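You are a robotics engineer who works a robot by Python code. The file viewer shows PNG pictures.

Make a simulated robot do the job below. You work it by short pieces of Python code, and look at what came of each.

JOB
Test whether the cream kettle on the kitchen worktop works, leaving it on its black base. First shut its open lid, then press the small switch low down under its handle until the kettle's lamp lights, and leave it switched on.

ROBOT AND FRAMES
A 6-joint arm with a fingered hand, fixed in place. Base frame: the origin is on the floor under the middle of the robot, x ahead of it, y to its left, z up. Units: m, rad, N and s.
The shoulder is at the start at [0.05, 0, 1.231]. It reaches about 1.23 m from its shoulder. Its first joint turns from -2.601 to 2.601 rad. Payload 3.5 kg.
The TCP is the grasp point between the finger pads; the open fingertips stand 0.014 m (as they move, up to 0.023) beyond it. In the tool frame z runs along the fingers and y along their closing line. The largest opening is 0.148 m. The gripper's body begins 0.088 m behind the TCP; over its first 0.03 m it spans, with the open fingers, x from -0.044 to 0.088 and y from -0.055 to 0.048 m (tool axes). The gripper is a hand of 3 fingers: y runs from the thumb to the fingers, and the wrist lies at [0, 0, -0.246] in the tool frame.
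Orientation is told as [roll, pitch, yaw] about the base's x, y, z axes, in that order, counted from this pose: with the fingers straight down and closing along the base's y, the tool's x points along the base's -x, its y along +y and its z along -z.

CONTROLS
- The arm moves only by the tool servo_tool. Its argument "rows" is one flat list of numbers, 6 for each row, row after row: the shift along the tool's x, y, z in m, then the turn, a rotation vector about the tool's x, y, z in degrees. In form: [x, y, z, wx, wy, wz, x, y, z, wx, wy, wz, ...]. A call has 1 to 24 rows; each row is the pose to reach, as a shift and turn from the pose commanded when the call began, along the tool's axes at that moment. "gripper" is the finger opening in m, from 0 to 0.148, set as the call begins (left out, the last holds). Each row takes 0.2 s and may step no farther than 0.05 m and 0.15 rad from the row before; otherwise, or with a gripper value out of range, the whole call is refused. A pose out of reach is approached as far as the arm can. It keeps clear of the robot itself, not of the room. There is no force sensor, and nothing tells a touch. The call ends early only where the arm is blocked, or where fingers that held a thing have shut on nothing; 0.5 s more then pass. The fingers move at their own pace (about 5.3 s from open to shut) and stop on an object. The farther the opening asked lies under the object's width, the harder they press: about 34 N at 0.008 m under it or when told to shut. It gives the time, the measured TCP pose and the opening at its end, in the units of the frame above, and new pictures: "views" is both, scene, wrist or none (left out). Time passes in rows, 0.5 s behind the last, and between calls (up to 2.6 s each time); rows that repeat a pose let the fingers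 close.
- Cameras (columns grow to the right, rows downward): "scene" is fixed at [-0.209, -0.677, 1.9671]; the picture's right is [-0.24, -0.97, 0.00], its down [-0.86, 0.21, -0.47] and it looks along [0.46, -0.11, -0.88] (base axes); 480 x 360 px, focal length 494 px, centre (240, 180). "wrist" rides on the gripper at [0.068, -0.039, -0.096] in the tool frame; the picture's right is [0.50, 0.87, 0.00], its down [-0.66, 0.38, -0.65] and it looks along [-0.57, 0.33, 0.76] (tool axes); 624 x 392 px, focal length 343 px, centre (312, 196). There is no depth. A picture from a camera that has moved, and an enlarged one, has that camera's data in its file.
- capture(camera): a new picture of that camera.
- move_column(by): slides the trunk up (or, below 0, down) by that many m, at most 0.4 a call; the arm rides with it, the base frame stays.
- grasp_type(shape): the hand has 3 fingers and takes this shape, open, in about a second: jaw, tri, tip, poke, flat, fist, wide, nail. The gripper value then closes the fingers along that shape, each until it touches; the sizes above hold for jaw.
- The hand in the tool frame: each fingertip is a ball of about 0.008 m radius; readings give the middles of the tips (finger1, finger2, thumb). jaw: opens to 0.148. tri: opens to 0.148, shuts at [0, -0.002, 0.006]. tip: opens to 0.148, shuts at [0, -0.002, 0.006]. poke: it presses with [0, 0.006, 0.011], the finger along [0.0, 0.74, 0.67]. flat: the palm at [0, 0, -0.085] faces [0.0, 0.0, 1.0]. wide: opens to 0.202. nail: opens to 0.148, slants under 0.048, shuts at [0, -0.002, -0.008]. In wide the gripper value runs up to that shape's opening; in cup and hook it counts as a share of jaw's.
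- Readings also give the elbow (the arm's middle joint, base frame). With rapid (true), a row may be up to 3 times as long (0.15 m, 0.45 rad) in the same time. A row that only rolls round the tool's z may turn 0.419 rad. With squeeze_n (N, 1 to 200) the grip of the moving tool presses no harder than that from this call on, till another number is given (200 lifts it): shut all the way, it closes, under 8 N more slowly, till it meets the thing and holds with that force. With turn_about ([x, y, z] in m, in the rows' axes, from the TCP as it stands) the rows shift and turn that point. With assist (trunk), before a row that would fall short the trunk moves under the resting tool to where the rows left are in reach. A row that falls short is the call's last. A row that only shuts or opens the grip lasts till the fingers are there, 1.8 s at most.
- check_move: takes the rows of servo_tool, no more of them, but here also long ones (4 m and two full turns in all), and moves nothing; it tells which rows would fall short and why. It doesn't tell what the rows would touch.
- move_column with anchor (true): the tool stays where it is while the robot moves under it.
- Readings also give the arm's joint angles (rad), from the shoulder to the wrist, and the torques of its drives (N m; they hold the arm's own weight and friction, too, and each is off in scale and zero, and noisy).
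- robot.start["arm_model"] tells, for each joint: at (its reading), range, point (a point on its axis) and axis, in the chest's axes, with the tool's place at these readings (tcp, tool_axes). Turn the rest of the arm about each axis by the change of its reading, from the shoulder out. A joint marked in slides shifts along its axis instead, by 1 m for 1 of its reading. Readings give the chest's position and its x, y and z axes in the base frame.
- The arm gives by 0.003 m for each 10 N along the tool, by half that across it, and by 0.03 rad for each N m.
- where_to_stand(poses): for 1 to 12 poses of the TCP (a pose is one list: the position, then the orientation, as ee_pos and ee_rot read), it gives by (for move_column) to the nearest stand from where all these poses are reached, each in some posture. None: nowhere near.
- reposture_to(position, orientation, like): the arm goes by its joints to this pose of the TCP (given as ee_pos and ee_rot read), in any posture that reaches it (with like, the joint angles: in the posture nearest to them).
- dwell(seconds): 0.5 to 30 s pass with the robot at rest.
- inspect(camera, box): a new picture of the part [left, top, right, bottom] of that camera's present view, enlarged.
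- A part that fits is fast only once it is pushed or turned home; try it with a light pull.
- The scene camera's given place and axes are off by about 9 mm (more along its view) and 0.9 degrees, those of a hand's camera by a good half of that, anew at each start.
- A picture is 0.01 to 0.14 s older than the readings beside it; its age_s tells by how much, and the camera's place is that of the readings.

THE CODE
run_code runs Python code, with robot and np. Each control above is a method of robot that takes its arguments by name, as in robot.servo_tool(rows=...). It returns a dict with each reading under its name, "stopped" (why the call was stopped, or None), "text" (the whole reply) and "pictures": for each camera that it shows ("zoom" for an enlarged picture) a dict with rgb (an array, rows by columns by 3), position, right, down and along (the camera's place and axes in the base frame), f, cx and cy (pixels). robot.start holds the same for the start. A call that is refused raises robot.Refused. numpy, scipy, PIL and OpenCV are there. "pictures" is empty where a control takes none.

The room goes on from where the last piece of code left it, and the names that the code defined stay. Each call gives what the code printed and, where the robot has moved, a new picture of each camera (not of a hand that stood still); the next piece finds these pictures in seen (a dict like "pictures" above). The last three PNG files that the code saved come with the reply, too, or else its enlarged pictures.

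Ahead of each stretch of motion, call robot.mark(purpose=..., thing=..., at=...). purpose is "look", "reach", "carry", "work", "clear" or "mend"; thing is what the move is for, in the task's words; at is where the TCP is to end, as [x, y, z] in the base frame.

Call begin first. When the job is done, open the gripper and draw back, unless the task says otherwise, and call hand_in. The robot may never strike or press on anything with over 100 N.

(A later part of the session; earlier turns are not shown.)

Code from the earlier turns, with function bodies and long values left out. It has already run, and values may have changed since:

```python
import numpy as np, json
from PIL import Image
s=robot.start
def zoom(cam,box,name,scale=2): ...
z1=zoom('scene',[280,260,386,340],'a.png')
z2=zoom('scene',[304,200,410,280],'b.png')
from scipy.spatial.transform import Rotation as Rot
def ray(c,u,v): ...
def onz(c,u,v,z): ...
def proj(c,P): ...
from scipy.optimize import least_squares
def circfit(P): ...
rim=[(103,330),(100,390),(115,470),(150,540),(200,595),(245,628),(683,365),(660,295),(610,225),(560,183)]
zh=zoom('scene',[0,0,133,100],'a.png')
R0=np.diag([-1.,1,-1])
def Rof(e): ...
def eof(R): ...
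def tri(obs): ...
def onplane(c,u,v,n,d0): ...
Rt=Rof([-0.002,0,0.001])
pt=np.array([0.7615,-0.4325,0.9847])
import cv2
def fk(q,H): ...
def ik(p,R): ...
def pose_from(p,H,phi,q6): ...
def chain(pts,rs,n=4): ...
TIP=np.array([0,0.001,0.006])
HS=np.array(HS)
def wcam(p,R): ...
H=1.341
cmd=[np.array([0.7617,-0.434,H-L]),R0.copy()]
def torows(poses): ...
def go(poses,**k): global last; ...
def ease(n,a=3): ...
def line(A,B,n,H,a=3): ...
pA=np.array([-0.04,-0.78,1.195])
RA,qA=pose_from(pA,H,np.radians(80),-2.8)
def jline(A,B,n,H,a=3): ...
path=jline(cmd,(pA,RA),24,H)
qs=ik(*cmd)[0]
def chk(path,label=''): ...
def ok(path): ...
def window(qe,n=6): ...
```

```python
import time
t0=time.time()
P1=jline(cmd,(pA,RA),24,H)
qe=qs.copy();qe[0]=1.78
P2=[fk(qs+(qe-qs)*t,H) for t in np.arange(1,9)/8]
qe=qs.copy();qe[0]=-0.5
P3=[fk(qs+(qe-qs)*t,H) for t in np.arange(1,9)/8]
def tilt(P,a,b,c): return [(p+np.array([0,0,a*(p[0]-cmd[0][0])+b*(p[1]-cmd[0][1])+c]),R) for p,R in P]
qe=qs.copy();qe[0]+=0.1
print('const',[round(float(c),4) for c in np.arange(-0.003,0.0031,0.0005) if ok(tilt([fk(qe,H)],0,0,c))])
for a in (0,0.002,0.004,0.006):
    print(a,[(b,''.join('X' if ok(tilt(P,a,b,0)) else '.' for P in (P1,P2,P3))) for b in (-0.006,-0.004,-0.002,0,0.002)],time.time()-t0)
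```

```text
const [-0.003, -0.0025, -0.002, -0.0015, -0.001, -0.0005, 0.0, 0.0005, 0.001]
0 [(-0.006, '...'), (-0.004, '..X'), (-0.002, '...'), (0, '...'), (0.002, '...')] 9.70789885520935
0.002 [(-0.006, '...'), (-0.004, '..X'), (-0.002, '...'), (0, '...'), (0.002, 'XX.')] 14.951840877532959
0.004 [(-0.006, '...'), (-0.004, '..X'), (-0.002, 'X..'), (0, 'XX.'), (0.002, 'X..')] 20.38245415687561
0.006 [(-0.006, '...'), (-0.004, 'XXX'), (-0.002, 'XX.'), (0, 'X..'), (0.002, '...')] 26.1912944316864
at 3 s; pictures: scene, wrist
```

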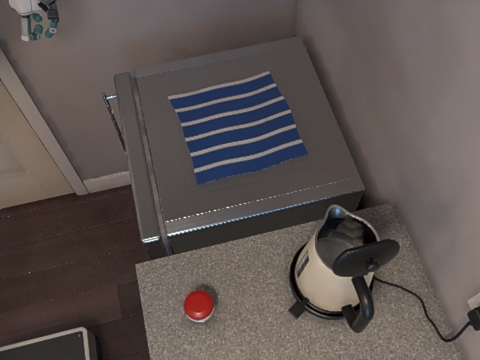

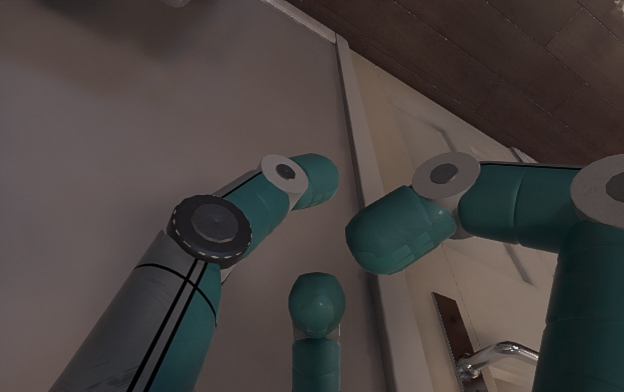

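```python
cs=[round(float(c),4) for c in np.arange(-0.005,0.0031,0.0005) if ok(tilt([fk(qe,H)],0,0,c))];c0=np.mean(cs);print(cs,c0)
good=[]
for a in np.arange(0.001,0.0061,0.001):
    for b in np.arange(-0.005,0.0011,0.001):
        if ok(tilt(P3,a,b,c0)) and ok(tilt(P2,a,b,c0)): good.append((a,b))
print(np.array(good)); a0,b0=np.mean(good,0);print(a0,b0)
cmd[1]=Rot.from_rotvec([-b0,a0,0]).as_matrix()@R0; cmd[0]=cmd[0]-np.array([0,0,c0])
print(torows(P1)[1])
if chk(P1):
    robot.mark(purpose='reach',thing="kettle's open lid",at=[float(x) for x in pA])
    go(P1)
```

```text
[-0.0035, -0.003, -0.0025, -0.002, -0.0015, -0.001, -0.0005, -0.0, 0.0005, 0.001] -0.00125
[]
numpy/_core/fromnumeric.py:3860: RuntimeWarning: Mean of empty slice.
  return _methods._mean(a, axis=axis, dtype=dtype,
numpy/_core/_methods.py:144: RuntimeWarning: invalid value encountered in scalar divide
  ret = ret.dtype.type(ret / rcount)
Traceback (most recent call last):
  File "code14", line 7, in <module>
    print(np.array(good)); a0,b0=np.mean(good,0);print(a0,b0)
                           ^^^^^
TypeError: cannot unpack non-iterable numpy.float64 object
at 3 s; pictures: scene, wrist
```

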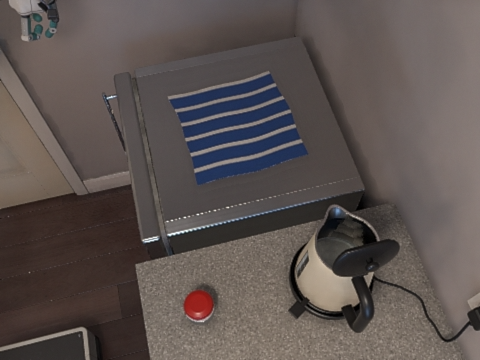

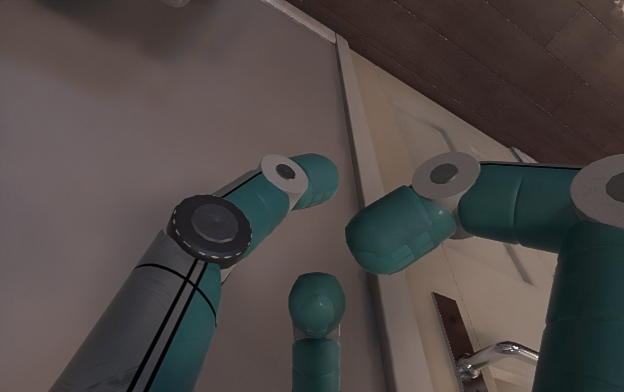

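```python
def mism(P):
    # height correction needed at the end of path P
    e=P[-1] if P else tuple(cmd); o=[]
    for sg in (1,-1):
        lo,hi=0,0.02
        for _ in range(7):
            m=(lo+hi)/2
            if ok(P+[(e[0]+np.array([0,0,sg*m]),e[1])]): lo=m
            else: hi=m
        o.append(sg*(lo+hi)/2)
    return np.mean(o),o
D=[]
m=mism([]);print('here',m);D.append([0,0,1,m[0]])
for P in (P2[:3],P2[:5],P2,P3[:4],P3):
    T=tilt(P,0.006,-0.004,0); m=mism(T); d=P[-1][0]-cmd[0]; D.append([d[0],d[1],1,m[0]+T[-1][0][2]-P[-1][0][2]]); print(ok(T),m,D[-1])
D=np.array(D);x=np.linalg.lstsq(D[:,:3],D[:,3],rcond=None)[0];print(x,D[:,:3]@x-D[:,3])
```

```text
here (np.float64(-0.0002343750000000002), [0.002734375, -0.0032031250000000002])
True (np.float64(0.0011718750000000002), [0.004140625, -0.0017968749999999999]) [np.float64(-0.2681174154971346), np.float64(-0.27175691112569894), 1, np.float64(0.0006501981515201205)]
True (np.float64(-0.0008593749999999999), [0.002109375, -0.003828125]) [np.float64(-0.5030249625088159), np.float64(-0.37303968651112956), 1, np.float64(-0.0023853660290085177)]
True (np.float64(0.0014843750000000002), [0.004296875, -0.0013281249999999999]) [np.float64(-0.8847535947934516), np.float64(-0.3814206155138545), 1, np.float64(-0.0022984641067052003)]
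True (np.float64(0.0005468749999999996), [0.0035156249999999997, -0.0024218750000000004]) [np.float64(0.1216471429635686), np.float64(0.4142296638777394), 1, np.float64(-0.00038016079772962286)]
True (np.float64(0.00109375), [0.003984375, -0.0017968749999999999]) [np.float64(0.0198046079568881), np.float64(0.833699056058141), 1, np.float64(-0.002122218576491308)]
[ 0.0042 -0.0026  0.    ] [ 0.0003 -0.0011  0.0013 -0.0004 -0.0001  0.0001]
at 3 s; pictures: scene, wrist
```

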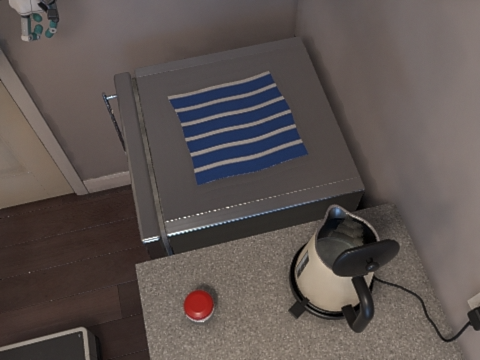

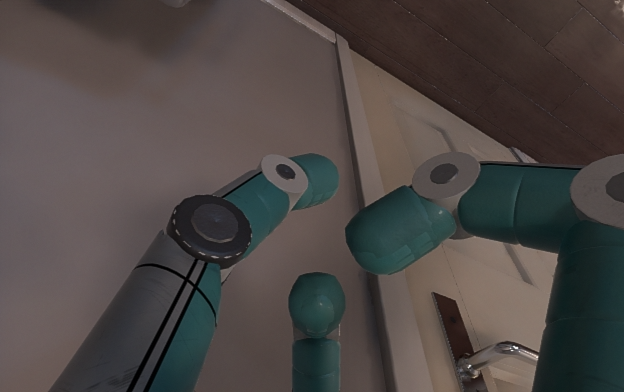

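```python
a0,b0=0.0046,-0.0018
cmd[1]=Rot.from_rotvec([-b0,a0,0]).as_matrix()@R0
print(torows(P1)[1])
if chk(P1):
    robot.mark(purpose='reach',thing="kettle's open lid",at=[float(x) for x in pA])
    go(P1)
```

```text
[np.float64(0.04622382932382421), 0.07089212561234721]
 every row is in reach
time: 5.9
ee_pos: [0.4906, -0.6975, 1.1151]
ee_rot: [-0.128, -0.38, -0.238]
finger_gap: 0.0002
shape: poke
fingertips: [[0.0153, 0.0089, -0.0319], [-0.0161, 0.0089, -0.0327], [-0.0009, 0.0003, 0.0067]]
joint angles: [1.065, 0.0, 0.129, 0.168, 0.199, -1.22, -2.407]
joint torques: [-0.27, -0.08, -0.04, 0.1, 0.07, 0.23, 0.06]
elbow: [0.3599, -0.5582, 1.3428]
out of reach, approached as far as the arm can: row 11 (row 11: the arm can't take that pose from this posture; short by 0.033 m and 0.052 rad)
joints allow a turn about the tool's z of: [5.411, -0.524]
trunk travel left (down, up): [-0.856, 0.114]
chest position: [0.0009, 0.0008, 1.3407]
chest axes: [[1.0, 0.0, -0.0003], [0.0, 1.0, 0.0001], [0.0003, -0.0001, 1.0]]
aim [-0.0399 -0.78    1.1951] [-0.6748 -0.706  -0.5068] stopped None
at 6 s; pictures: scene, wrist
```

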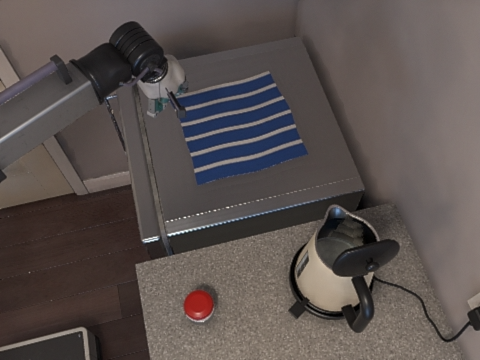

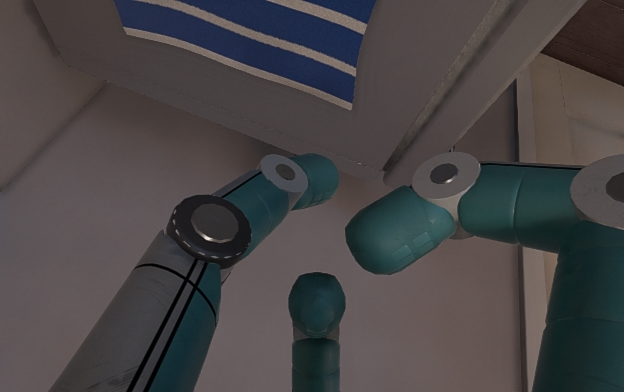

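```python
robot.mark(purpose='reach',thing="kettle's open lid",at=[float(x) for x in pA])
fl=lambda v:[float(x) for x in v]
qlike=qA.copy()
try:
    last=robot.reposture_to(position=fl(pA),orientation=fl(eof(RA)),like=fl(qlike)); print(last['text']); cmd=[pA.copy(),RA.copy()]
except robot.Refused as e: print('refused',e)
print(pA,eof(RA),qA)
```

```text
time: 8.8
ee_pos: [-0.0394, -0.7791, 1.1957]
ee_rot: [-0.672, -0.707, -0.505]
finger_gap: 0.0002
shape: poke
fingertips: [[0.0153, 0.0089, -0.0319], [-0.0161, 0.0089, -0.0327], [-0.0009, 0.0003, 0.0067]]
joint angles: [1.782, 0.0, 0.063, 0.096, 0.475, -0.733, -2.806]
joint torques: [-0.63, -0.05, -0.25, -0.14, 0.16, 0.54, 0.04]
elbow: [-0.0565, -0.4875, 1.3396]
trunk travel left (down, up): [-0.856, 0.114]
chest position: [0.0005, 0.0009, 1.3409]
chest axes: [[1.0, 0.0, 0.0001], [0.0, 1.0, 0.0001], [-0.0001, -0.0001, 1.0]]
[-0.04  -0.78   1.195] [-0.6748 -0.706  -0.5068] [ 1.7801  0.      0.0793  0.0793  0.4691 -0.7291 -2.8   ]
at 9 s; pictures: scene, wrist
```

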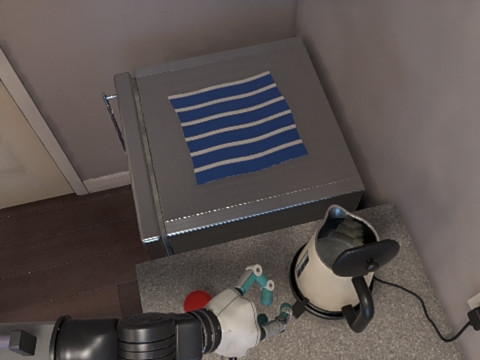

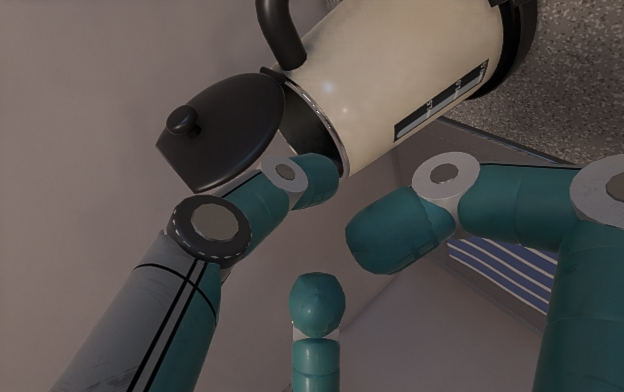

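```python
WA=seen['wrist'];poseA=(np.array(last['ee_pos']),Rof(last['ee_rot']))
w1=zoom('wrist',[140,50,370,200],'a.png')
w2=zoom('wrist',[340,0,570,150],'b.png')
z4=zoom('scene',[225,255,331,335],'c.png')
```

```text
a.png (392, 624, 3) 895.2 461.0 381.5
b.png (392, 624, 3) 895.2 -61.7 512.2
c.png (360, 480, 3) 2225.5 69.0 -337.5
at 9 s; pictures: a.png, b.png, c.png
```

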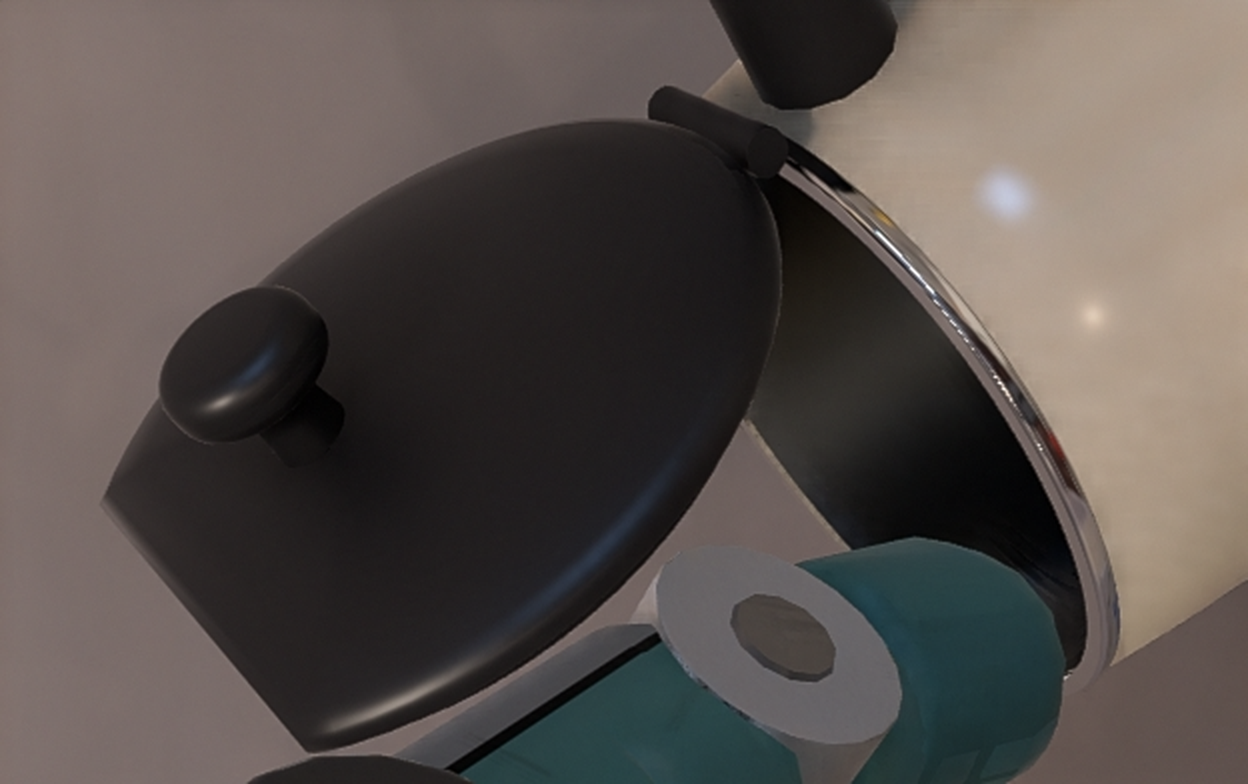

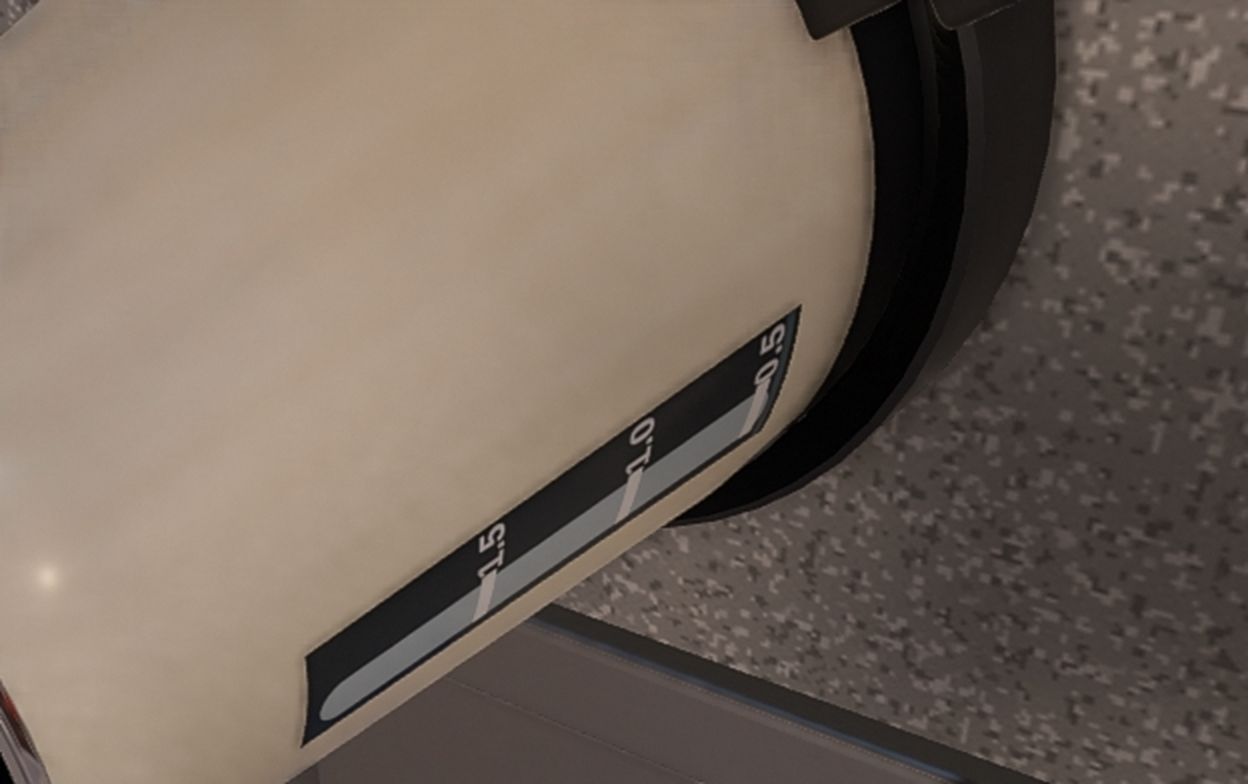

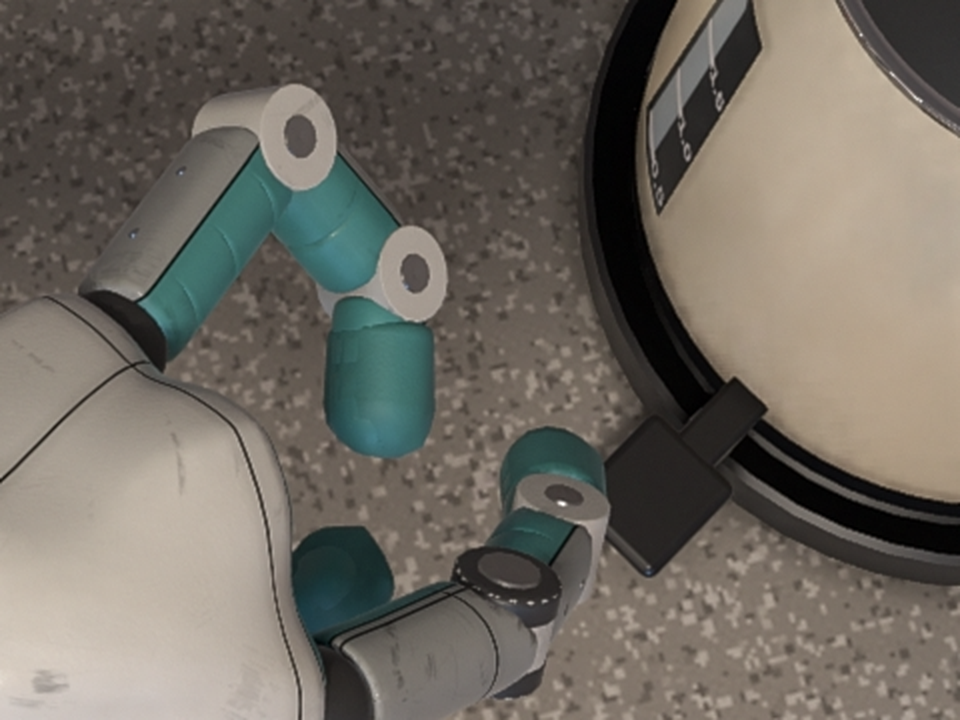

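```python
def corr(c,x,pose=None):
    c=dict(c)
    if pose is None: M=Rot.from_rotvec(x[3:6]).as_matrix(); dp=x[:3]
    else: M=Rot.from_rotvec(pose[1]@x[9:12]).as_matrix(); dp=pose[1]@x[6:9]
    c['position']=np.array(c['position'])+dp
    for k in('right','down','along'): c[k]=M@np.array(c[k])
    return c
ft=np.array(last['fingertips']);fw=poseA[0]+ft@poseA[1].T
f0=pt+np.array([[0.0163, 0.0083, -0.0294], [-0.0145, 0.0085, -0.0295], [0.0002, 0.0034, 0.0049]])@Rt.T
known=[(z4,None,342/2,575/2,fw[0]),(z4,None,380/2,403/2,fw[1]),(z4,None,553/2,478/2,fw[2]),
       (zh,None,200,220,f0[0]),(zh,None,198.5,189,f0[1]),(zh,None,223.5,234,f0[2]),
       (w1,poseA,941/2,663/2,fw[2]),(WA,poseA,317,301,fw[1]),(WA,poseA,379,240,fw[0])]
def ob(c,pose,u,v): return (c,pose,u/2,v/2)
pts={'hn':[ob(w1,poseA,768,150),ob(z1,None,657,155)],'hf':[ob(w1,poseA,668,107),ob(z1,None,794,120)],
'knob':[ob(w1,poseA,244,364),ob(z2,None,620,602)],'kfoot':[ob(w1,poseA,303,423),ob(z2,None,590,538)],
'tn':[ob(w1,poseA,310,750),ob(z2,None,378,465)],'tf':[ob(w1,poseA,102,498),ob(z2,None,812,358)],
'g1':[ob(w2,poseA,801,305),ob(z4,None,659,213)],'g2':[ob(w2,poseA,306,657),ob(z4,None,762,47)],'g3':[ob(w2,poseA,301,747),ob(z2,None,39,445)],'g4':[ob(w2,poseA,760,430),ob(z4,None,648,108)],
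'stem':[ob(w2,poseA,815,40),ob(z4,None,735,377)],'pc':[ob(w2,poseA,943,25),ob(z4,None,655,415)]}
def bundle():
    names=list(pts);P0=[tri([(c,u,v) for c,_,u,v in pts[n]])[0] for n in names]
    def rs(c,pose,u,v,P,x):
        cc=corr(c,x,pose); return (proj(cc,P)[0]-[u,v])*((P-cc['position'])@cc['along'])/c['f']
    def f(x):
        o=[x[:3]/0.007,x[3:6]/0.011,x[6:9]/0.004,x[9:12]/0.006]
        for c,pose,u,v,P in known:o.append(rs(c,pose,u,v,P,x)/(0.0012 if pose is None else 0.0007))
        for i,n in enumerate(names):
            for c,pose,u,v in pts[n]: o.append(rs(c,pose,u,v,x[12+3*i:15+3*i],x)/0.0008)
        return np.concatenate(o)
    so=least_squares(f,np.r_[np.zeros(12),np.ravel(P0)],x_scale=0.01);x=so.x
    sd=np.sqrt(np.diag(np.linalg.inv(so.jac.T@so.jac)))
    print('cal',x[:12],'rms',np.sqrt(np.mean(so.fun**2)),np.abs(so.fun).max())
    out={n:x[12+3*i:15+3*i] for i,n in enumerate(names)}
    for i,n in enumerate(names):print(n,out[n],sd[12+3*i:15+3*i])
    return x[:12],out
cal,K=bundle()
rimw=[(800,155),(880,220),(950,290),(1020,385),(1075,480),(1108,570)]
for zz in np.arange(1.10,1.15,0.005):
    print(round(zz,3),circfit(np.array([onz(corr(z2,cal),u/2,v/2,zz) for u,v in rim]+[onz(corr(w1,cal,poseA),u/2,v/2,zz) for u,v in rimw])),onz(corr(z2,cal),136,21,zz))
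```

```text
cal [-0.0029  0.0021 -0.0019  0.0085 -0.0097 -0.0074 -0.005   0.0024  0.0027
 -0.0002 -0.0006 -0.0044] rms 0.46058492080252106 1.246676869560491
hn [-0.0008 -0.9207  1.1274] [0.0012 0.0017 0.0017]
hf [-0.0006 -0.9488  1.1273] [0.0012 0.0019 0.0017]
knob [-0.012  -0.9351  1.2035] [0.0011 0.0015 0.0013]
kfoot [ 0.0004 -0.9352  1.2018] [0.0011 0.0015 0.0014]
tn [ 0.0146 -0.8948  1.2294] [0.0011 0.0013 0.0012]
tf [ 0.0136 -0.976   1.2292] [0.0012 0.0017 0.0015]
g1 [ 0.0647 -0.8577  0.965 ] [0.0023 0.0023 0.0048]
g2 [ 0.0633 -0.8691  1.0743] [0.0016 0.0016 0.0024]
g3 [ 0.0843 -0.8732  1.0748] [0.0017 0.0016 0.0024]
g4 [ 0.0888 -0.8622  0.9672] [0.0024 0.0022 0.0045]
stem [ 0.0262 -0.8646  0.9558] [0.0022 0.0025 0.0052]
pc [ 0.0219 -0.8445  0.9563] [0.0022 0.0024 0.0056]
1.1 (array([ 0.0737, -0.9419]), np.float64(0.05320971620196579), np.float64(0.030543774719312813)) [ 0.1509 -0.9444  1.1   ]
1.105 (array([ 0.0735, -0.941 ]), np.float64(0.05436609915111723), np.float64(0.021403915222536887)) [ 0.1488 -0.9428  1.105 ]
1.11 (array([ 0.0721, -0.9398]), np.float64(0.05591992433359645), np.float64(0.01349811945146253)) [ 0.1467 -0.9413  1.11  ]
1.115 (array([ 0.069 , -0.9382]), np.float64(0.05751467568655592), np.float64(0.0068841241562353425)) [ 0.1446 -0.9397  1.115 ]
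1.12 (array([ 0.0642, -0.9362]), np.float64(0.059032602497958865), np.float64(0.002482782980646643)) [ 0.1425 -0.9382  1.12  ]
1.125 (array([ 0.0579, -0.9338]), np.float64(0.060579557063954154), np.float64(0.0032269510864512824)) [ 0.1404 -0.9366  1.125 ]
1.13 (array([ 0.0504, -0.9311]), np.float64(0.062371235296121125), np.float64(0.009628110639381418)) [ 0.1383 -0.935   1.13  ]
1.135 (array([ 0.0421, -0.9284]), np.float64(0.06462275857527243), np.float64(0.01684946808027147)) [ 0.1362 -0.9335  1.135 ]
1.14 (array([ 0.0331, -0.9256]), np.float64(0.06748516780794542), np.float64(0.02436223864772876)) [ 0.1341 -0.9319  1.14  ]
1.145 (array([ 0.0236, -0.9228]), np.float64(0.07102854523839272), np.float64(0.03163620922855473)) [ 0.132  -0.9304  1.145 ]
at 9 s; pictures: none, as the robot has not moved
```

```python
HG=(K['hn']+K['hf'])/2; KC=np.array([0.061,-0.935])
def lidax(al): return np.array([np.cos(al),0,np.sin(al)]),np.array([-np.sin(al),0,np.cos(al)])
def segd(P,a,b):
    a,b=np.array(a),np.array(b);t=np.clip((P-a)@(b-a)/((b-a)@(b-a)),0,1);return np.linalg.norm(P-a-t[:,None]*(b-a),axis=1)
def disc(rad,h,R_,h0,h1):
    dr=rad-R_;dh=np.maximum(h0-h,h-h1);return np.hypot(np.maximum(dr,0),np.maximum(dh,0))+np.minimum(np.maximum(dr,dh),0)
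def clear(p,R,al):
    P=p+HS[:,:3]@R.T;r=HS[:,3];u,n=lidax(al);d=P-HG;U,N,Y=d@u,d@n,d[:,1]
    lid=np.maximum(disc(np.hypot(U-.061,Y),N,.061,-.006,.009),U-.104)-r
    knob=disc(np.hypot(U-.074,Y),N,.005,.022,.022)-.007-r
    rad=np.linalg.norm(P[:,:2]-KC,axis=1)
    body=disc(rad,P[:,2],np.interp(P[:,2],[.92,.935,.95,1.123],[.092,.083,.08,.06]),.9,1.123)-r
    hp=[(0,-.935,1.105),(-.055,-.935,1.10),(-.058,-.935,.99),(-.01,-.935,.98)]
    han=np.min([segd(P,hp[i],hp[i+1]) for i in range(3)],0)-.013-r
    return np.array([lid.min(),knob[0],knob[3:].min(),body.min(),han.min()])
def tippose(t,H,phi,q6):
    p=np.array(t,float)
    for _ in range(6):
        R,q=pose_from(p,H,phi,q6);p=np.array(t)-R@TIP
    R,q=pose_from(p,H,phi,q6)
    return p,R
def knobtip(al,n_=0.037,u_=0.074):
    u,n=lidax(np.radians(al));return HG+u*u_+n*n_
for phi in (35,45,55):
  for q6 in (-2.85,-2.4):
    print(phi,q6)
    for al in (82,60,30,0):
        p,R=tippose(knobtip(al),H,np.radians(phi),q6);print('  ',al,clear(p,R,np.radians(al)),ik(p,R)[0][[0,2,4,5]],R.T@-lidax(np.radians(al))[1])
```

```text
35 -2.85
   82 [0.02   0.     0.0148 0.0794 0.0818] [ 1.8706  0.206   0.9808 -1.3097] [-0.2481  0.6022  0.7588]
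   60 [ 0.02   -0.      0.0148  0.0729  0.0828] [ 1.838   0.2012  0.9957 -1.2791] [0.1101 0.4878 0.866 ]
   30 [ 0.02   -0.      0.0123  0.0535  0.0725] [ 1.7811  0.198   0.9194 -1.246 ] [0.488  0.2613 0.8328]
   0 [ 0.0147 -0.      0.0093  0.0281  0.0601] [ 1.7189  0.201   0.7377 -1.247 ] [0.7119 0.0322 0.7016]
35 -2.4
   82 [0.02   0.     0.0153 0.0794 0.0818] [ 1.8705  0.2059  0.9791 -1.31  ] [0.0371 0.6508 0.7583]
   60 [ 0.02   -0.      0.0138  0.079   0.084 ] [ 1.838   0.2011  0.9939 -1.2793] [0.3098 0.3923 0.8661]
   30 [ 0.02   -0.      0.0103  0.0647  0.075 ] [ 1.7811  0.1979  0.9177 -1.2463] [0.5518 0.0241 0.8336]
   0 [ 0.02   -0.      0.0068  0.0334  0.0599] [ 1.7188  0.201   0.7359 -1.2476] [ 0.654  -0.2798  0.7028]
45 -2.85
   82 [0.0175 0.     0.0147 0.0794 0.0813] [ 1.8532  0.1889  0.9423 -1.1521] [-0.2557  0.7013  0.6654]
   60 [ 0.02   -0.      0.0152  0.0696  0.0813] [ 1.8189  0.1842  0.9536 -1.1185] [0.1025 0.6133 0.7831]
   30 [ 0.0195 -0.      0.013   0.0509  0.0723] [ 1.7604  0.1822  0.8679 -1.0934] [0.4763 0.3927 0.7867]
   0 [ 0.0125 -0.      0.0102  0.0259  0.0612] [ 1.699   0.1877  0.6778 -1.1201] [0.6982 0.1447 0.7011]
45 -2.4
   82 [0.02   0.     0.0152 0.0794 0.0818] [ 1.8532  0.1889  0.9405 -1.1525] [0.0732 0.7433 0.6649]
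   60 [ 0.02   -0.      0.014   0.0768  0.084 ] [ 1.8188  0.1842  0.9517 -1.119 ] [0.3574 0.5086 0.7833]
   30 [ 0.02   -0.      0.0109  0.061   0.0765] [ 1.7603  0.1821  0.866  -1.094 ] [0.5983 0.1475 0.7876]
   0 [ 0.02   -0.      0.0076  0.0334  0.0628] [ 1.699   0.1877  0.6761 -1.1209] [ 0.6905 -0.1726  0.7024]
55 -2.85
   82 [0.0107 0.     0.0143 0.0779 0.0796] [ 1.8272  0.1737  0.8757 -0.9934] [-0.2954  0.7784  0.554 ]
   60 [ 0.02   -0.      0.0153  0.0667  0.0795] [ 1.7909  0.1691  0.8813 -0.9572] [0.0596 0.7268 0.6843]
   30 [ 0.0163 -0.      0.0137  0.0483  0.0718] [ 1.7313  0.1683  0.7831 -0.9431] [0.4311 0.528  0.7317]
   0 [ 0.011  -0.      0.0112  0.0245  0.0618] [ 1.6724  0.1763  0.5873 -1.0004] [0.6599 0.2712 0.7006]
55 -2.4
   82 [0.0172 0.     0.0149 0.0786 0.0818] [ 1.8272  0.1736  0.8737 -0.9941] [0.0708 0.8297 0.5536]
   60 [ 0.0148 -0.      0.0142  0.0721  0.084 ] [ 1.7908  0.1691  0.8793 -0.9579] [0.3679 0.6293 0.6846]
   30 [ 0.0142 -0.      0.0116  0.0564  0.0786] [ 1.7313  0.1683  0.7812 -0.944 ] [0.6163 0.2888 0.7327]
   0 [ 0.0166 -0.      0.0087  0.03    0.0659] [ 1.6724  0.1763  0.5857 -1.0015] [ 0.711  -0.0422  0.7019]
at 9 s; pictures: none, as the robot has not moved
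```

```python
def go(poses,**k):
    global last
    rows,mx=torows(poses)
    last=robot.servo_tool(rows=rows,**k)
    good=last['stopped'] is None and 'out of reach' not in last['text']
    if good: cmd[0],cmd[1]=poses[-1][0].copy(),poses[-1][1].copy()
    else: cmd[0],cmd[1]=np.array(last['ee_pos']),Rof(last['ee_rot'])
    print(last['text']);print('aim',poses[-1][0],eof(poses[-1][1]),'stopped',last['stopped'])
    return good
B=tippose(knobtip(82,0.057),H,np.radians(45),-2.8)
path=line(cmd,B,10,H,a=3)
print(np.min([clear(p,R,np.radians(82)) for p,R in path],0),torows(path)[1]);print(np.array([ik(*x)[0] for x in path])[:,6])
print('here',mism([]));print('end',mism(path))
if chk(path):
    robot.mark(purpose='reach',thing="kettle's open lid",at=fl(B[0]))
    go(path)
    _=zoom('scene',[290,210,410,300],'a.png')
```

```text
[0.0312 0.0194 0.0343 0.0831 0.0816] [np.float64(0.022238704084197716), 0.08860306140964848]
[-2.8084 -2.8226 -2.8377 -2.8482 -2.8493 -2.8427 -2.8297 -2.8163 -2.8057
 -2.8   ]
here (np.float64(-0.00023437499999999977), [0.0033593750000000004, -0.003828125])
end (np.float64(0.00031249999999999984), [0.003984375, -0.0033593750000000004])
 every row is in reach
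time: 11.4
ee_pos: [-0.0525, -0.9317, 1.2115]
ee_rot: [0.127, -1.007, -0.933]
finger_gap: 0.0002
shape: poke
fingertips: [[0.0153, 0.0089, -0.0319], [-0.0161, 0.0089, -0.0327], [-0.0009, 0.0003, 0.0067]]
joint angles: [1.88, 0.0, 0.176, 0.208, 0.958, -1.173, -2.796]
joint torques: [-0.21, -0.07, -0.11, -0.08, 0.51, 0.23, -0.05]
elbow: [-0.1706, -0.6902, 1.3402]
joints allow a turn about the tool's z of: [5.76, -0.175]
trunk travel left (down, up): [-0.856, 0.114]
chest position: [0.0006, 0.001, 1.3409]
chest axes: [[1.0, 0.0, 0.0], [0.0, 1.0, 0.0], [0.0, 0.0, 1.0]]
aim [-0.0512 -0.9318  1.2117] [ 0.1211 -1.012  -0.9279] stopped None
a.png (360, 480, 3) 1978.2 -200.0 -120.0
at 11 s; pictures: scene, wrist, a.png
```

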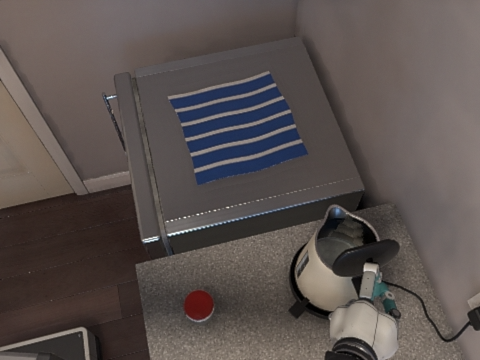

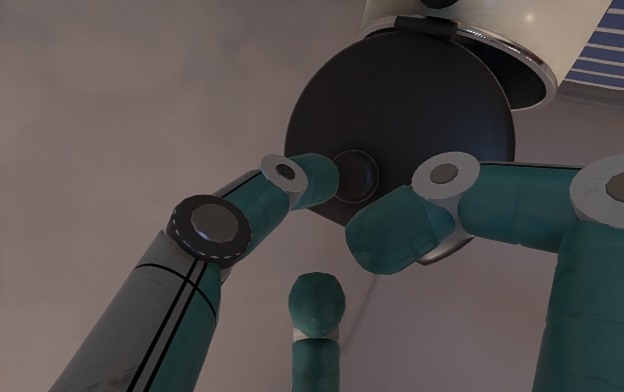

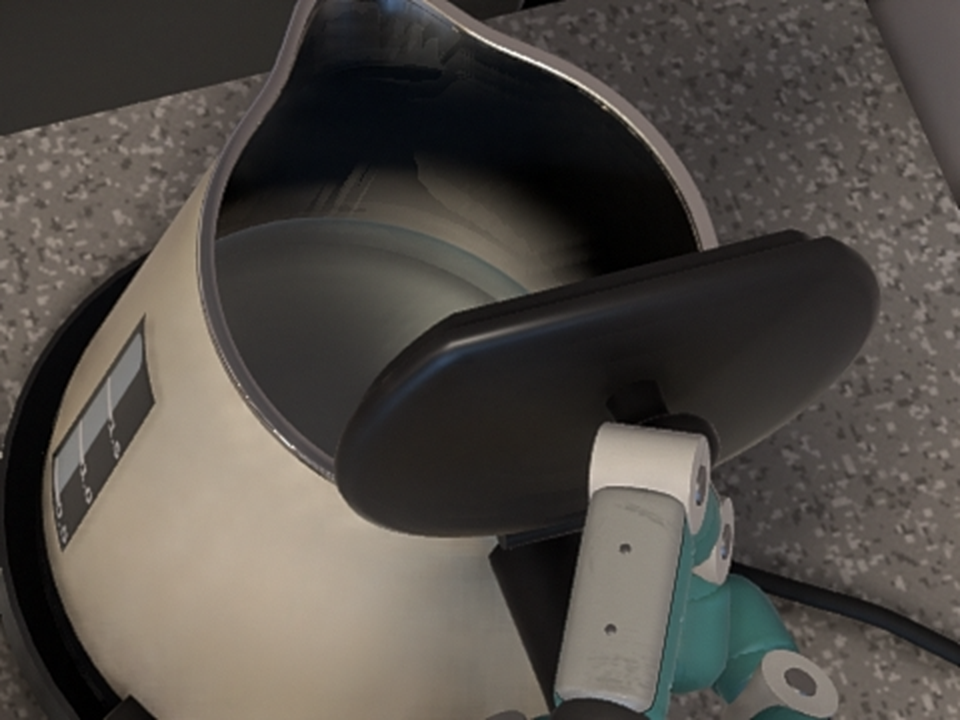

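```python
WB=seen['wrist'];poseB=(np.array(last['ee_pos']),Rof(last['ee_rot']))
w3=zoom('wrist',[230,0,580,220],'a.png')
cc=corr(w3,cal,poseB)
im=np.array(Image.open('a.png')).astype(float);im=(255*(im/255)**0.6).astype(np.uint8)
for n in('hn','hf','knob','tf'):
    u,v=2*proj(cc,K[n])[0];print(n,u,v);cv2.circle(im,(int(u),int(v)),3,(255,255,0),-1)
u,v=2*proj(cc,poseB[0]+poseB[1]@ft[2])[0];cv2.circle(im,(int(u),int(v)),3,(255,0,0),-1)
Image.fromarray(im).save('a.png')
```

```text
a.png (392, 624, 3) 610.4 146.3 349.2
hn 816.0534580548007 86.78544282854398
hf 606.8345053952761 59.26389522271836
knob 448.5891532613036 606.9682380953453
tf 230.37606522903053 695.4291284513425
at 11 s; pictures: a.png
```

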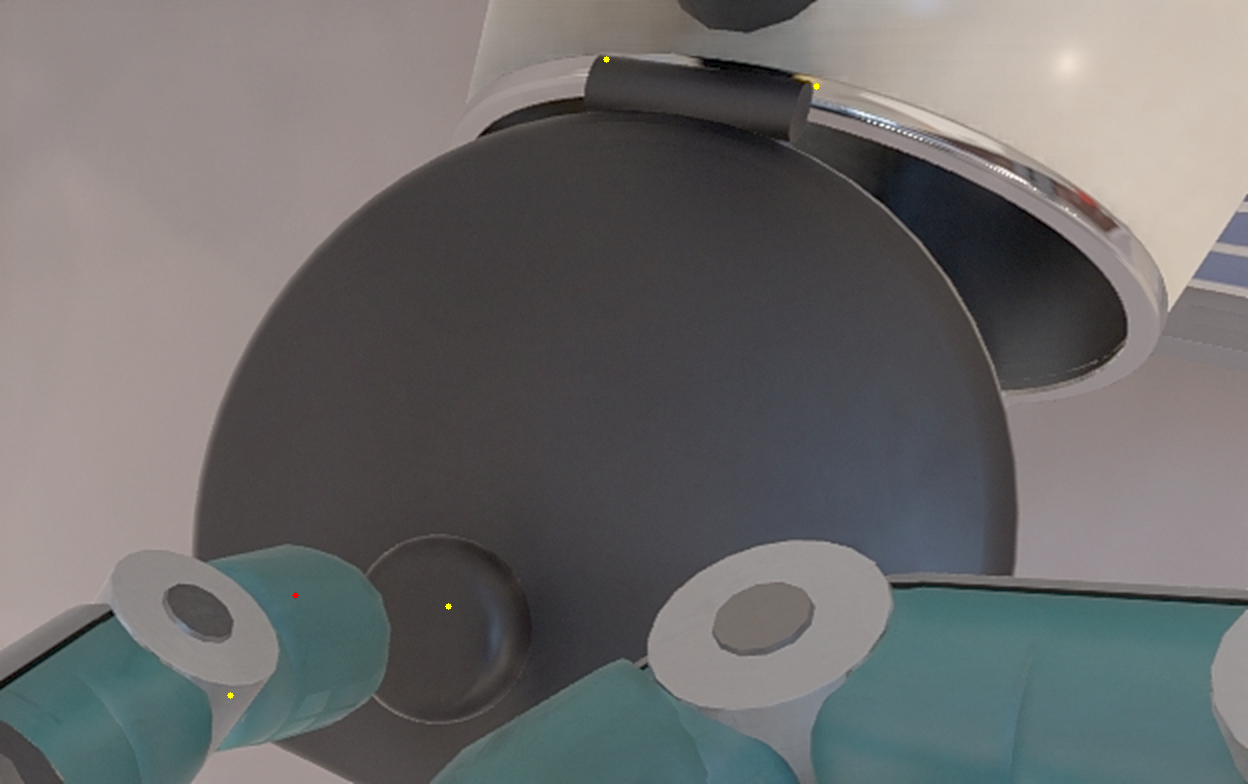

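```python
for c,po in((WA,poseA),(WB,poseB),(s['pictures']['wrist'],(np.array(s['ee_pos']),Rof(s['ee_rot'])))):
    print(po[1].T@(c['position']-po[0]),po[1].T@c['along'],po[1].T@c['right'])
def tie(c,po):
    d=wcam(*po);d.update(f=c['f'],cx=c['cx'],cy=c['cy']);return d
pts['hn'].append(ob(w3,poseB,801,112));pts['hf'].append(ob(w3,poseB,596,84));pts['knob'].append(ob(w3,poseB,439,629))
for n in pts: pts[n]=[(tie(c,po) if po is not None else c,po,u,v) for c,po,u,v in pts[n]]
known=[(tie(c,po) if po is not None else c,po,u,v,P) for c,po,u,v,P in known]
cal,K=bundle()
HG=(K['hn']+K['hf'])/2
u,n=lidax(np.radians(82));print('knob in lid axes',(K['knob']-HG)@u,(K['knob']-HG)@n,(K['knob']-HG)[1])
rimB=[(900,118),(1000,160),(1080,208),(1135,265),(1145,330),(1100,375),(1030,395)]
for zz in np.arange(1.115,1.131,0.002):
    print(round(zz,3),circfit(np.array([onz(corr(z2,cal),u/2,v/2,zz) for u,v in rim]+[onz(corr(tie(w3,poseB),cal,poseB),u/2,v/2,zz) for u,v in rimB])))
print('tip in tool',poseA[1].T@(tri([(corr(z4,cal),553/2,478/2),(corr(tie(w1,poseA),cal,poseA),941/2,663/2)])[0]-poseA[0]))
```

```text
[ 0.0697 -0.0421 -0.0949] [-0.5667  0.3256  0.7569] [0.4996 0.8663 0.0014]
[ 0.0674 -0.0393 -0.0972] [-0.5652  0.3262  0.7578] [0.5003 0.8658 0.0004]
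[ 0.0692 -0.0404 -0.0969] [-0.5679  0.3268  0.7554] [ 0.4973  0.8675 -0.0014]
cal [-0.0021  0.0052  0.0041  0.0046 -0.0068 -0.0072 -0.0031 -0.0008  0.0028
  0.0054  0.0037 -0.0075] rms 0.5139026838572718 1.3120866924394414
hn [-0.0004 -0.9238  1.1255] [0.0011 0.001  0.001 ]
hf [-0.0003 -0.9521  1.1256] [0.0012 0.0011 0.0011]
knob [-0.0116 -0.9379  1.2028] [0.001  0.0009 0.0008]
kfoot [ 0.0008 -0.9375  1.2012] [0.0011 0.0012 0.0011]
tn [ 0.0154 -0.8966  1.229 ] [0.0011 0.001  0.001 ]
tf [ 0.0143 -0.9787  1.2288] [0.0012 0.0013 0.0012]
g1 [ 0.0659 -0.8605  0.9594] [0.0022 0.002  0.0041]
g2 [ 0.0644 -0.8714  1.0714] [0.0015 0.0013 0.002 ]
g3 [ 0.0855 -0.8755  1.0718] [0.0016 0.0013 0.002 ]
g4 [ 0.0902 -0.865   0.9618] [0.0023 0.0019 0.0039]
stem [ 0.027  -0.8677  0.9497] [0.0021 0.0022 0.0045]
pc [ 0.0227 -0.8473  0.9501] [0.0022 0.0021 0.0049]
knob in lid axes 0.07494387522269029 0.021930838266108813 8.34404077777462e-05
1.115 (array([ 0.0718, -0.9388]), np.float64(0.060203483873452465), np.float64(0.005268202370401084))
1.117 (array([ 0.0683, -0.9386]), np.float64(0.060003142958014816), np.float64(0.003643384857101528))
1.119 (array([ 0.0649, -0.9385]), np.float64(0.059913652429705554), np.float64(0.0020377239504356104))
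1.121 (array([ 0.0615, -0.9384]), np.float64(0.059932003984650324), np.float64(0.001732195849590841))
1.123 (array([ 0.0582, -0.9382]), np.float64(0.06005314043027416), np.float64(0.002491984985194415))
1.125 (array([ 0.0551, -0.9381]), np.float64(0.06027062937753036), np.float64(0.003951942952855281))
1.127 (array([ 0.052 , -0.9379]), np.float64(0.06057748329704892), np.float64(0.0058921723062463835))
1.129 (array([ 0.049 , -0.9377]), np.float64(0.060966928762411936), np.float64(0.007831551361263352))
1.131 (array([ 0.046 , -0.9375]), np.float64(0.06143296842864495), np.float64(0.009738658459405858))
tip in tool [-0.0003 -0.0005  0.0069]
at 11 s; pictures: none, as the robot has not moved
```

```python
KC=np.array([0.062,-0.938]);TIP=np.array([0,0.0005,0.0065])
path=[tippose(knobtip(82,n_,0.075),H,np.radians(45),-2.8) for n_ in (0.053,0.047,0.041)]
for t in ease(18,2):
    path.append(tippose(knobtip(82*(1-t),0.037,0.075),H,np.radians(45+10*t),-2.8))
print(torows(path)[1],path[-1][0])
if chk(path):
    robot.mark(purpose='work',thing="kettle's open lid",at=fl(path[-1][0]))
    go(path)
    z5=zoom('scene',[280,195,420,300],'a.png')
    w4=zoom('wrist',[150,20,550,270],'b.png')
```

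```text
[np.float64(0.007528811437412878), 0.04667738012796559] [ 0.0717 -0.9346  1.1673]
 every row is in reach
time: 16.0
ee_pos: [0.0715, -0.9351, 1.1646]
ee_rot: [-0.333, -0.726, -0.487]
finger_gap: 0.0002
shape: poke
fingertips: [[0.0153, 0.0089, -0.0319], [-0.0161, 0.0089, -0.0327], [-0.0009, 0.0003, 0.0067]]
joint angles: [1.669, 0.0, 0.162, 0.192, 0.574, -1.002, -2.8]
joint torques: [-0.19, -0.05, 0.25, 0.25, 0.28, 0.38, 0.05]
elbow: [-0.019, -0.6928, 1.34]
joints allow a turn about the tool's z of: [5.76, -0.175]
trunk travel left (down, up): [-0.856, 0.114]
chest position: [0.0007, 0.0003, 1.3399]
chest axes: [[1.0, 0.0, 0.0], [0.0, 1.0, 0.0001], [0.0, -0.0001, 1.0]]
aim [ 0.0717 -0.9346  1.1673] [-0.3286 -0.7272 -0.486 ] stopped None
a.png (360, 480, 3) 1695.6 -137.1 -51.4
b.png (392, 624, 3) 534.4 252.7 275.6
at 16 s; pictures: scene, wrist, a.png, b.png
```

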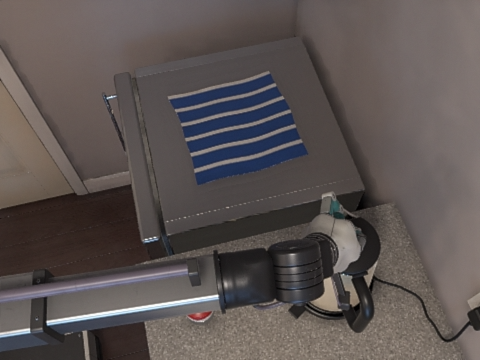

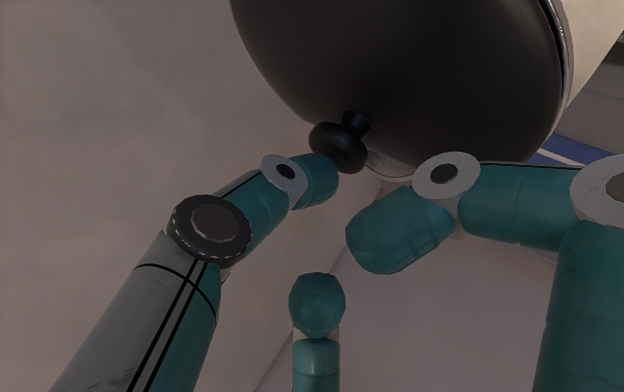

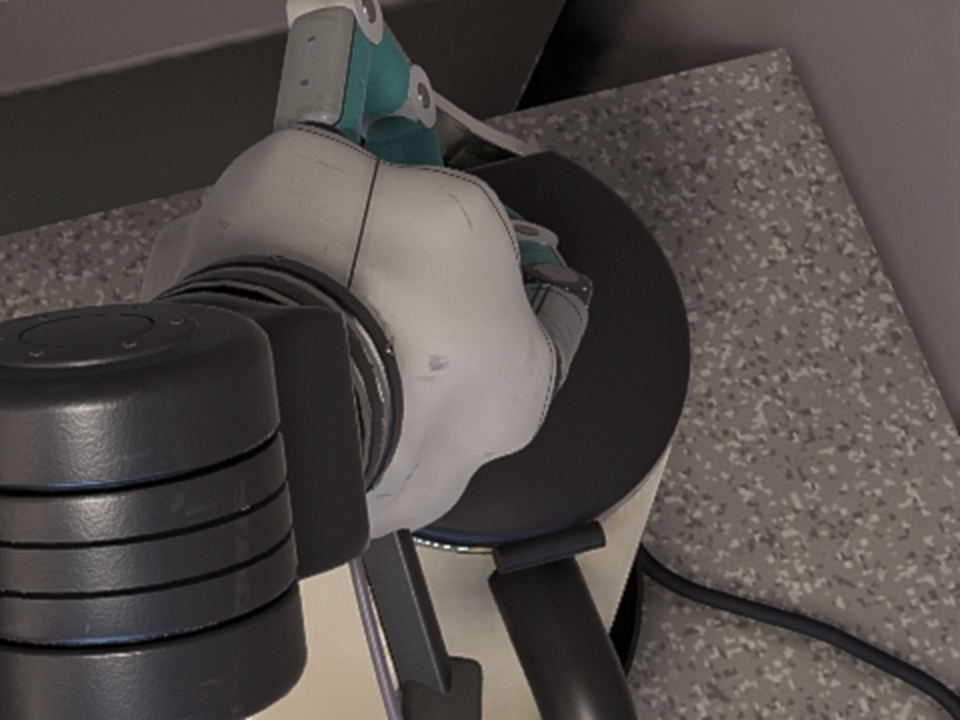

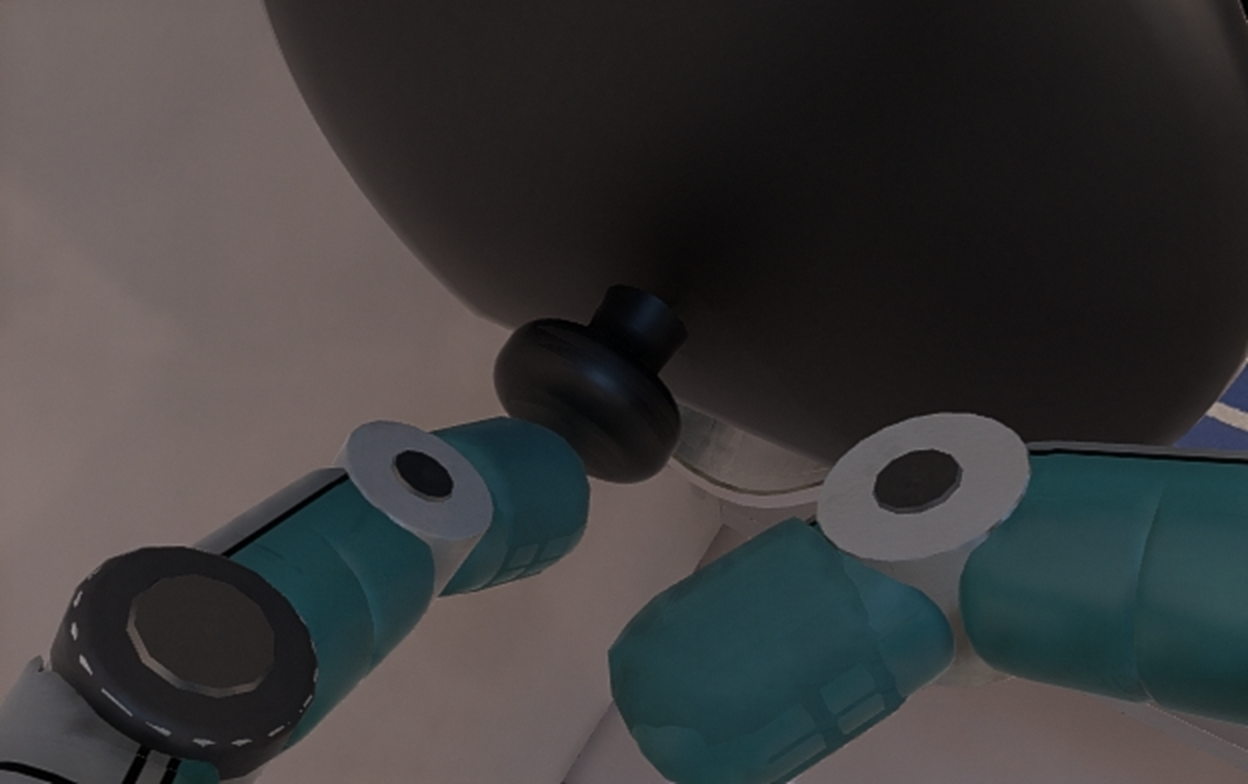

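```python
poseC=(np.array(last['ee_pos']),Rof(last['ee_rot']));WCp=seen['wrist']
def lidpt(P,al): return HG+Rot.from_rotvec([0,np.radians(82-al),0]).apply(P-HG)
for al in (6,4,2,0,-2,-4):
    print(al,2*proj(corr(z5,cal),lidpt(K['tf'],al)),2*proj(corr(tie(w4,poseC),cal,poseC),[lidpt(K['knob'],al),lidpt(K['tf'],al)]).ravel())
print('hinge',2*proj(corr(z5,cal),[K['hn'],K['hf']]))
w5=zoom('wrist',[420,0,624,170],'a.png')
z6=zoom('scene',[335,205,415,265],'b.png')
for f_ in('a.png','b.png'):
    im=np.array(Image.open(f_)).astype(float);Image.fromarray((255*(im/255)**0.55).astype(np.uint8)).save(f_)
```

```text
6 [[563.8984 138.2688]] [546.4175 454.5153 436.2661 360.2643]
4 [[560.6553 142.8189]] [559.5963 441.8941 449.3709 344.528 ]
2 [[557.5963 147.7626]] [572.4949 428.9672 462.1391 328.4963]
0 [[554.7226 153.0906]] [585.1287 415.7389 474.5853 312.1636]
-2 [[552.0351 158.7934]] [597.5122 402.2118 486.7232 295.5234]
-4 [[549.5347 164.8614]] [609.6592 388.3877 498.5655 278.5685]
hinge [[498.6365 561.8969]
 [602.4542 535.2244]]
a.png (392, 624, 3) 789.9 -95.4 452.0
b.png (360, 480, 3) 2967.3 -570.0 -150.0
at 16 s; pictures: a.png, b.png
```

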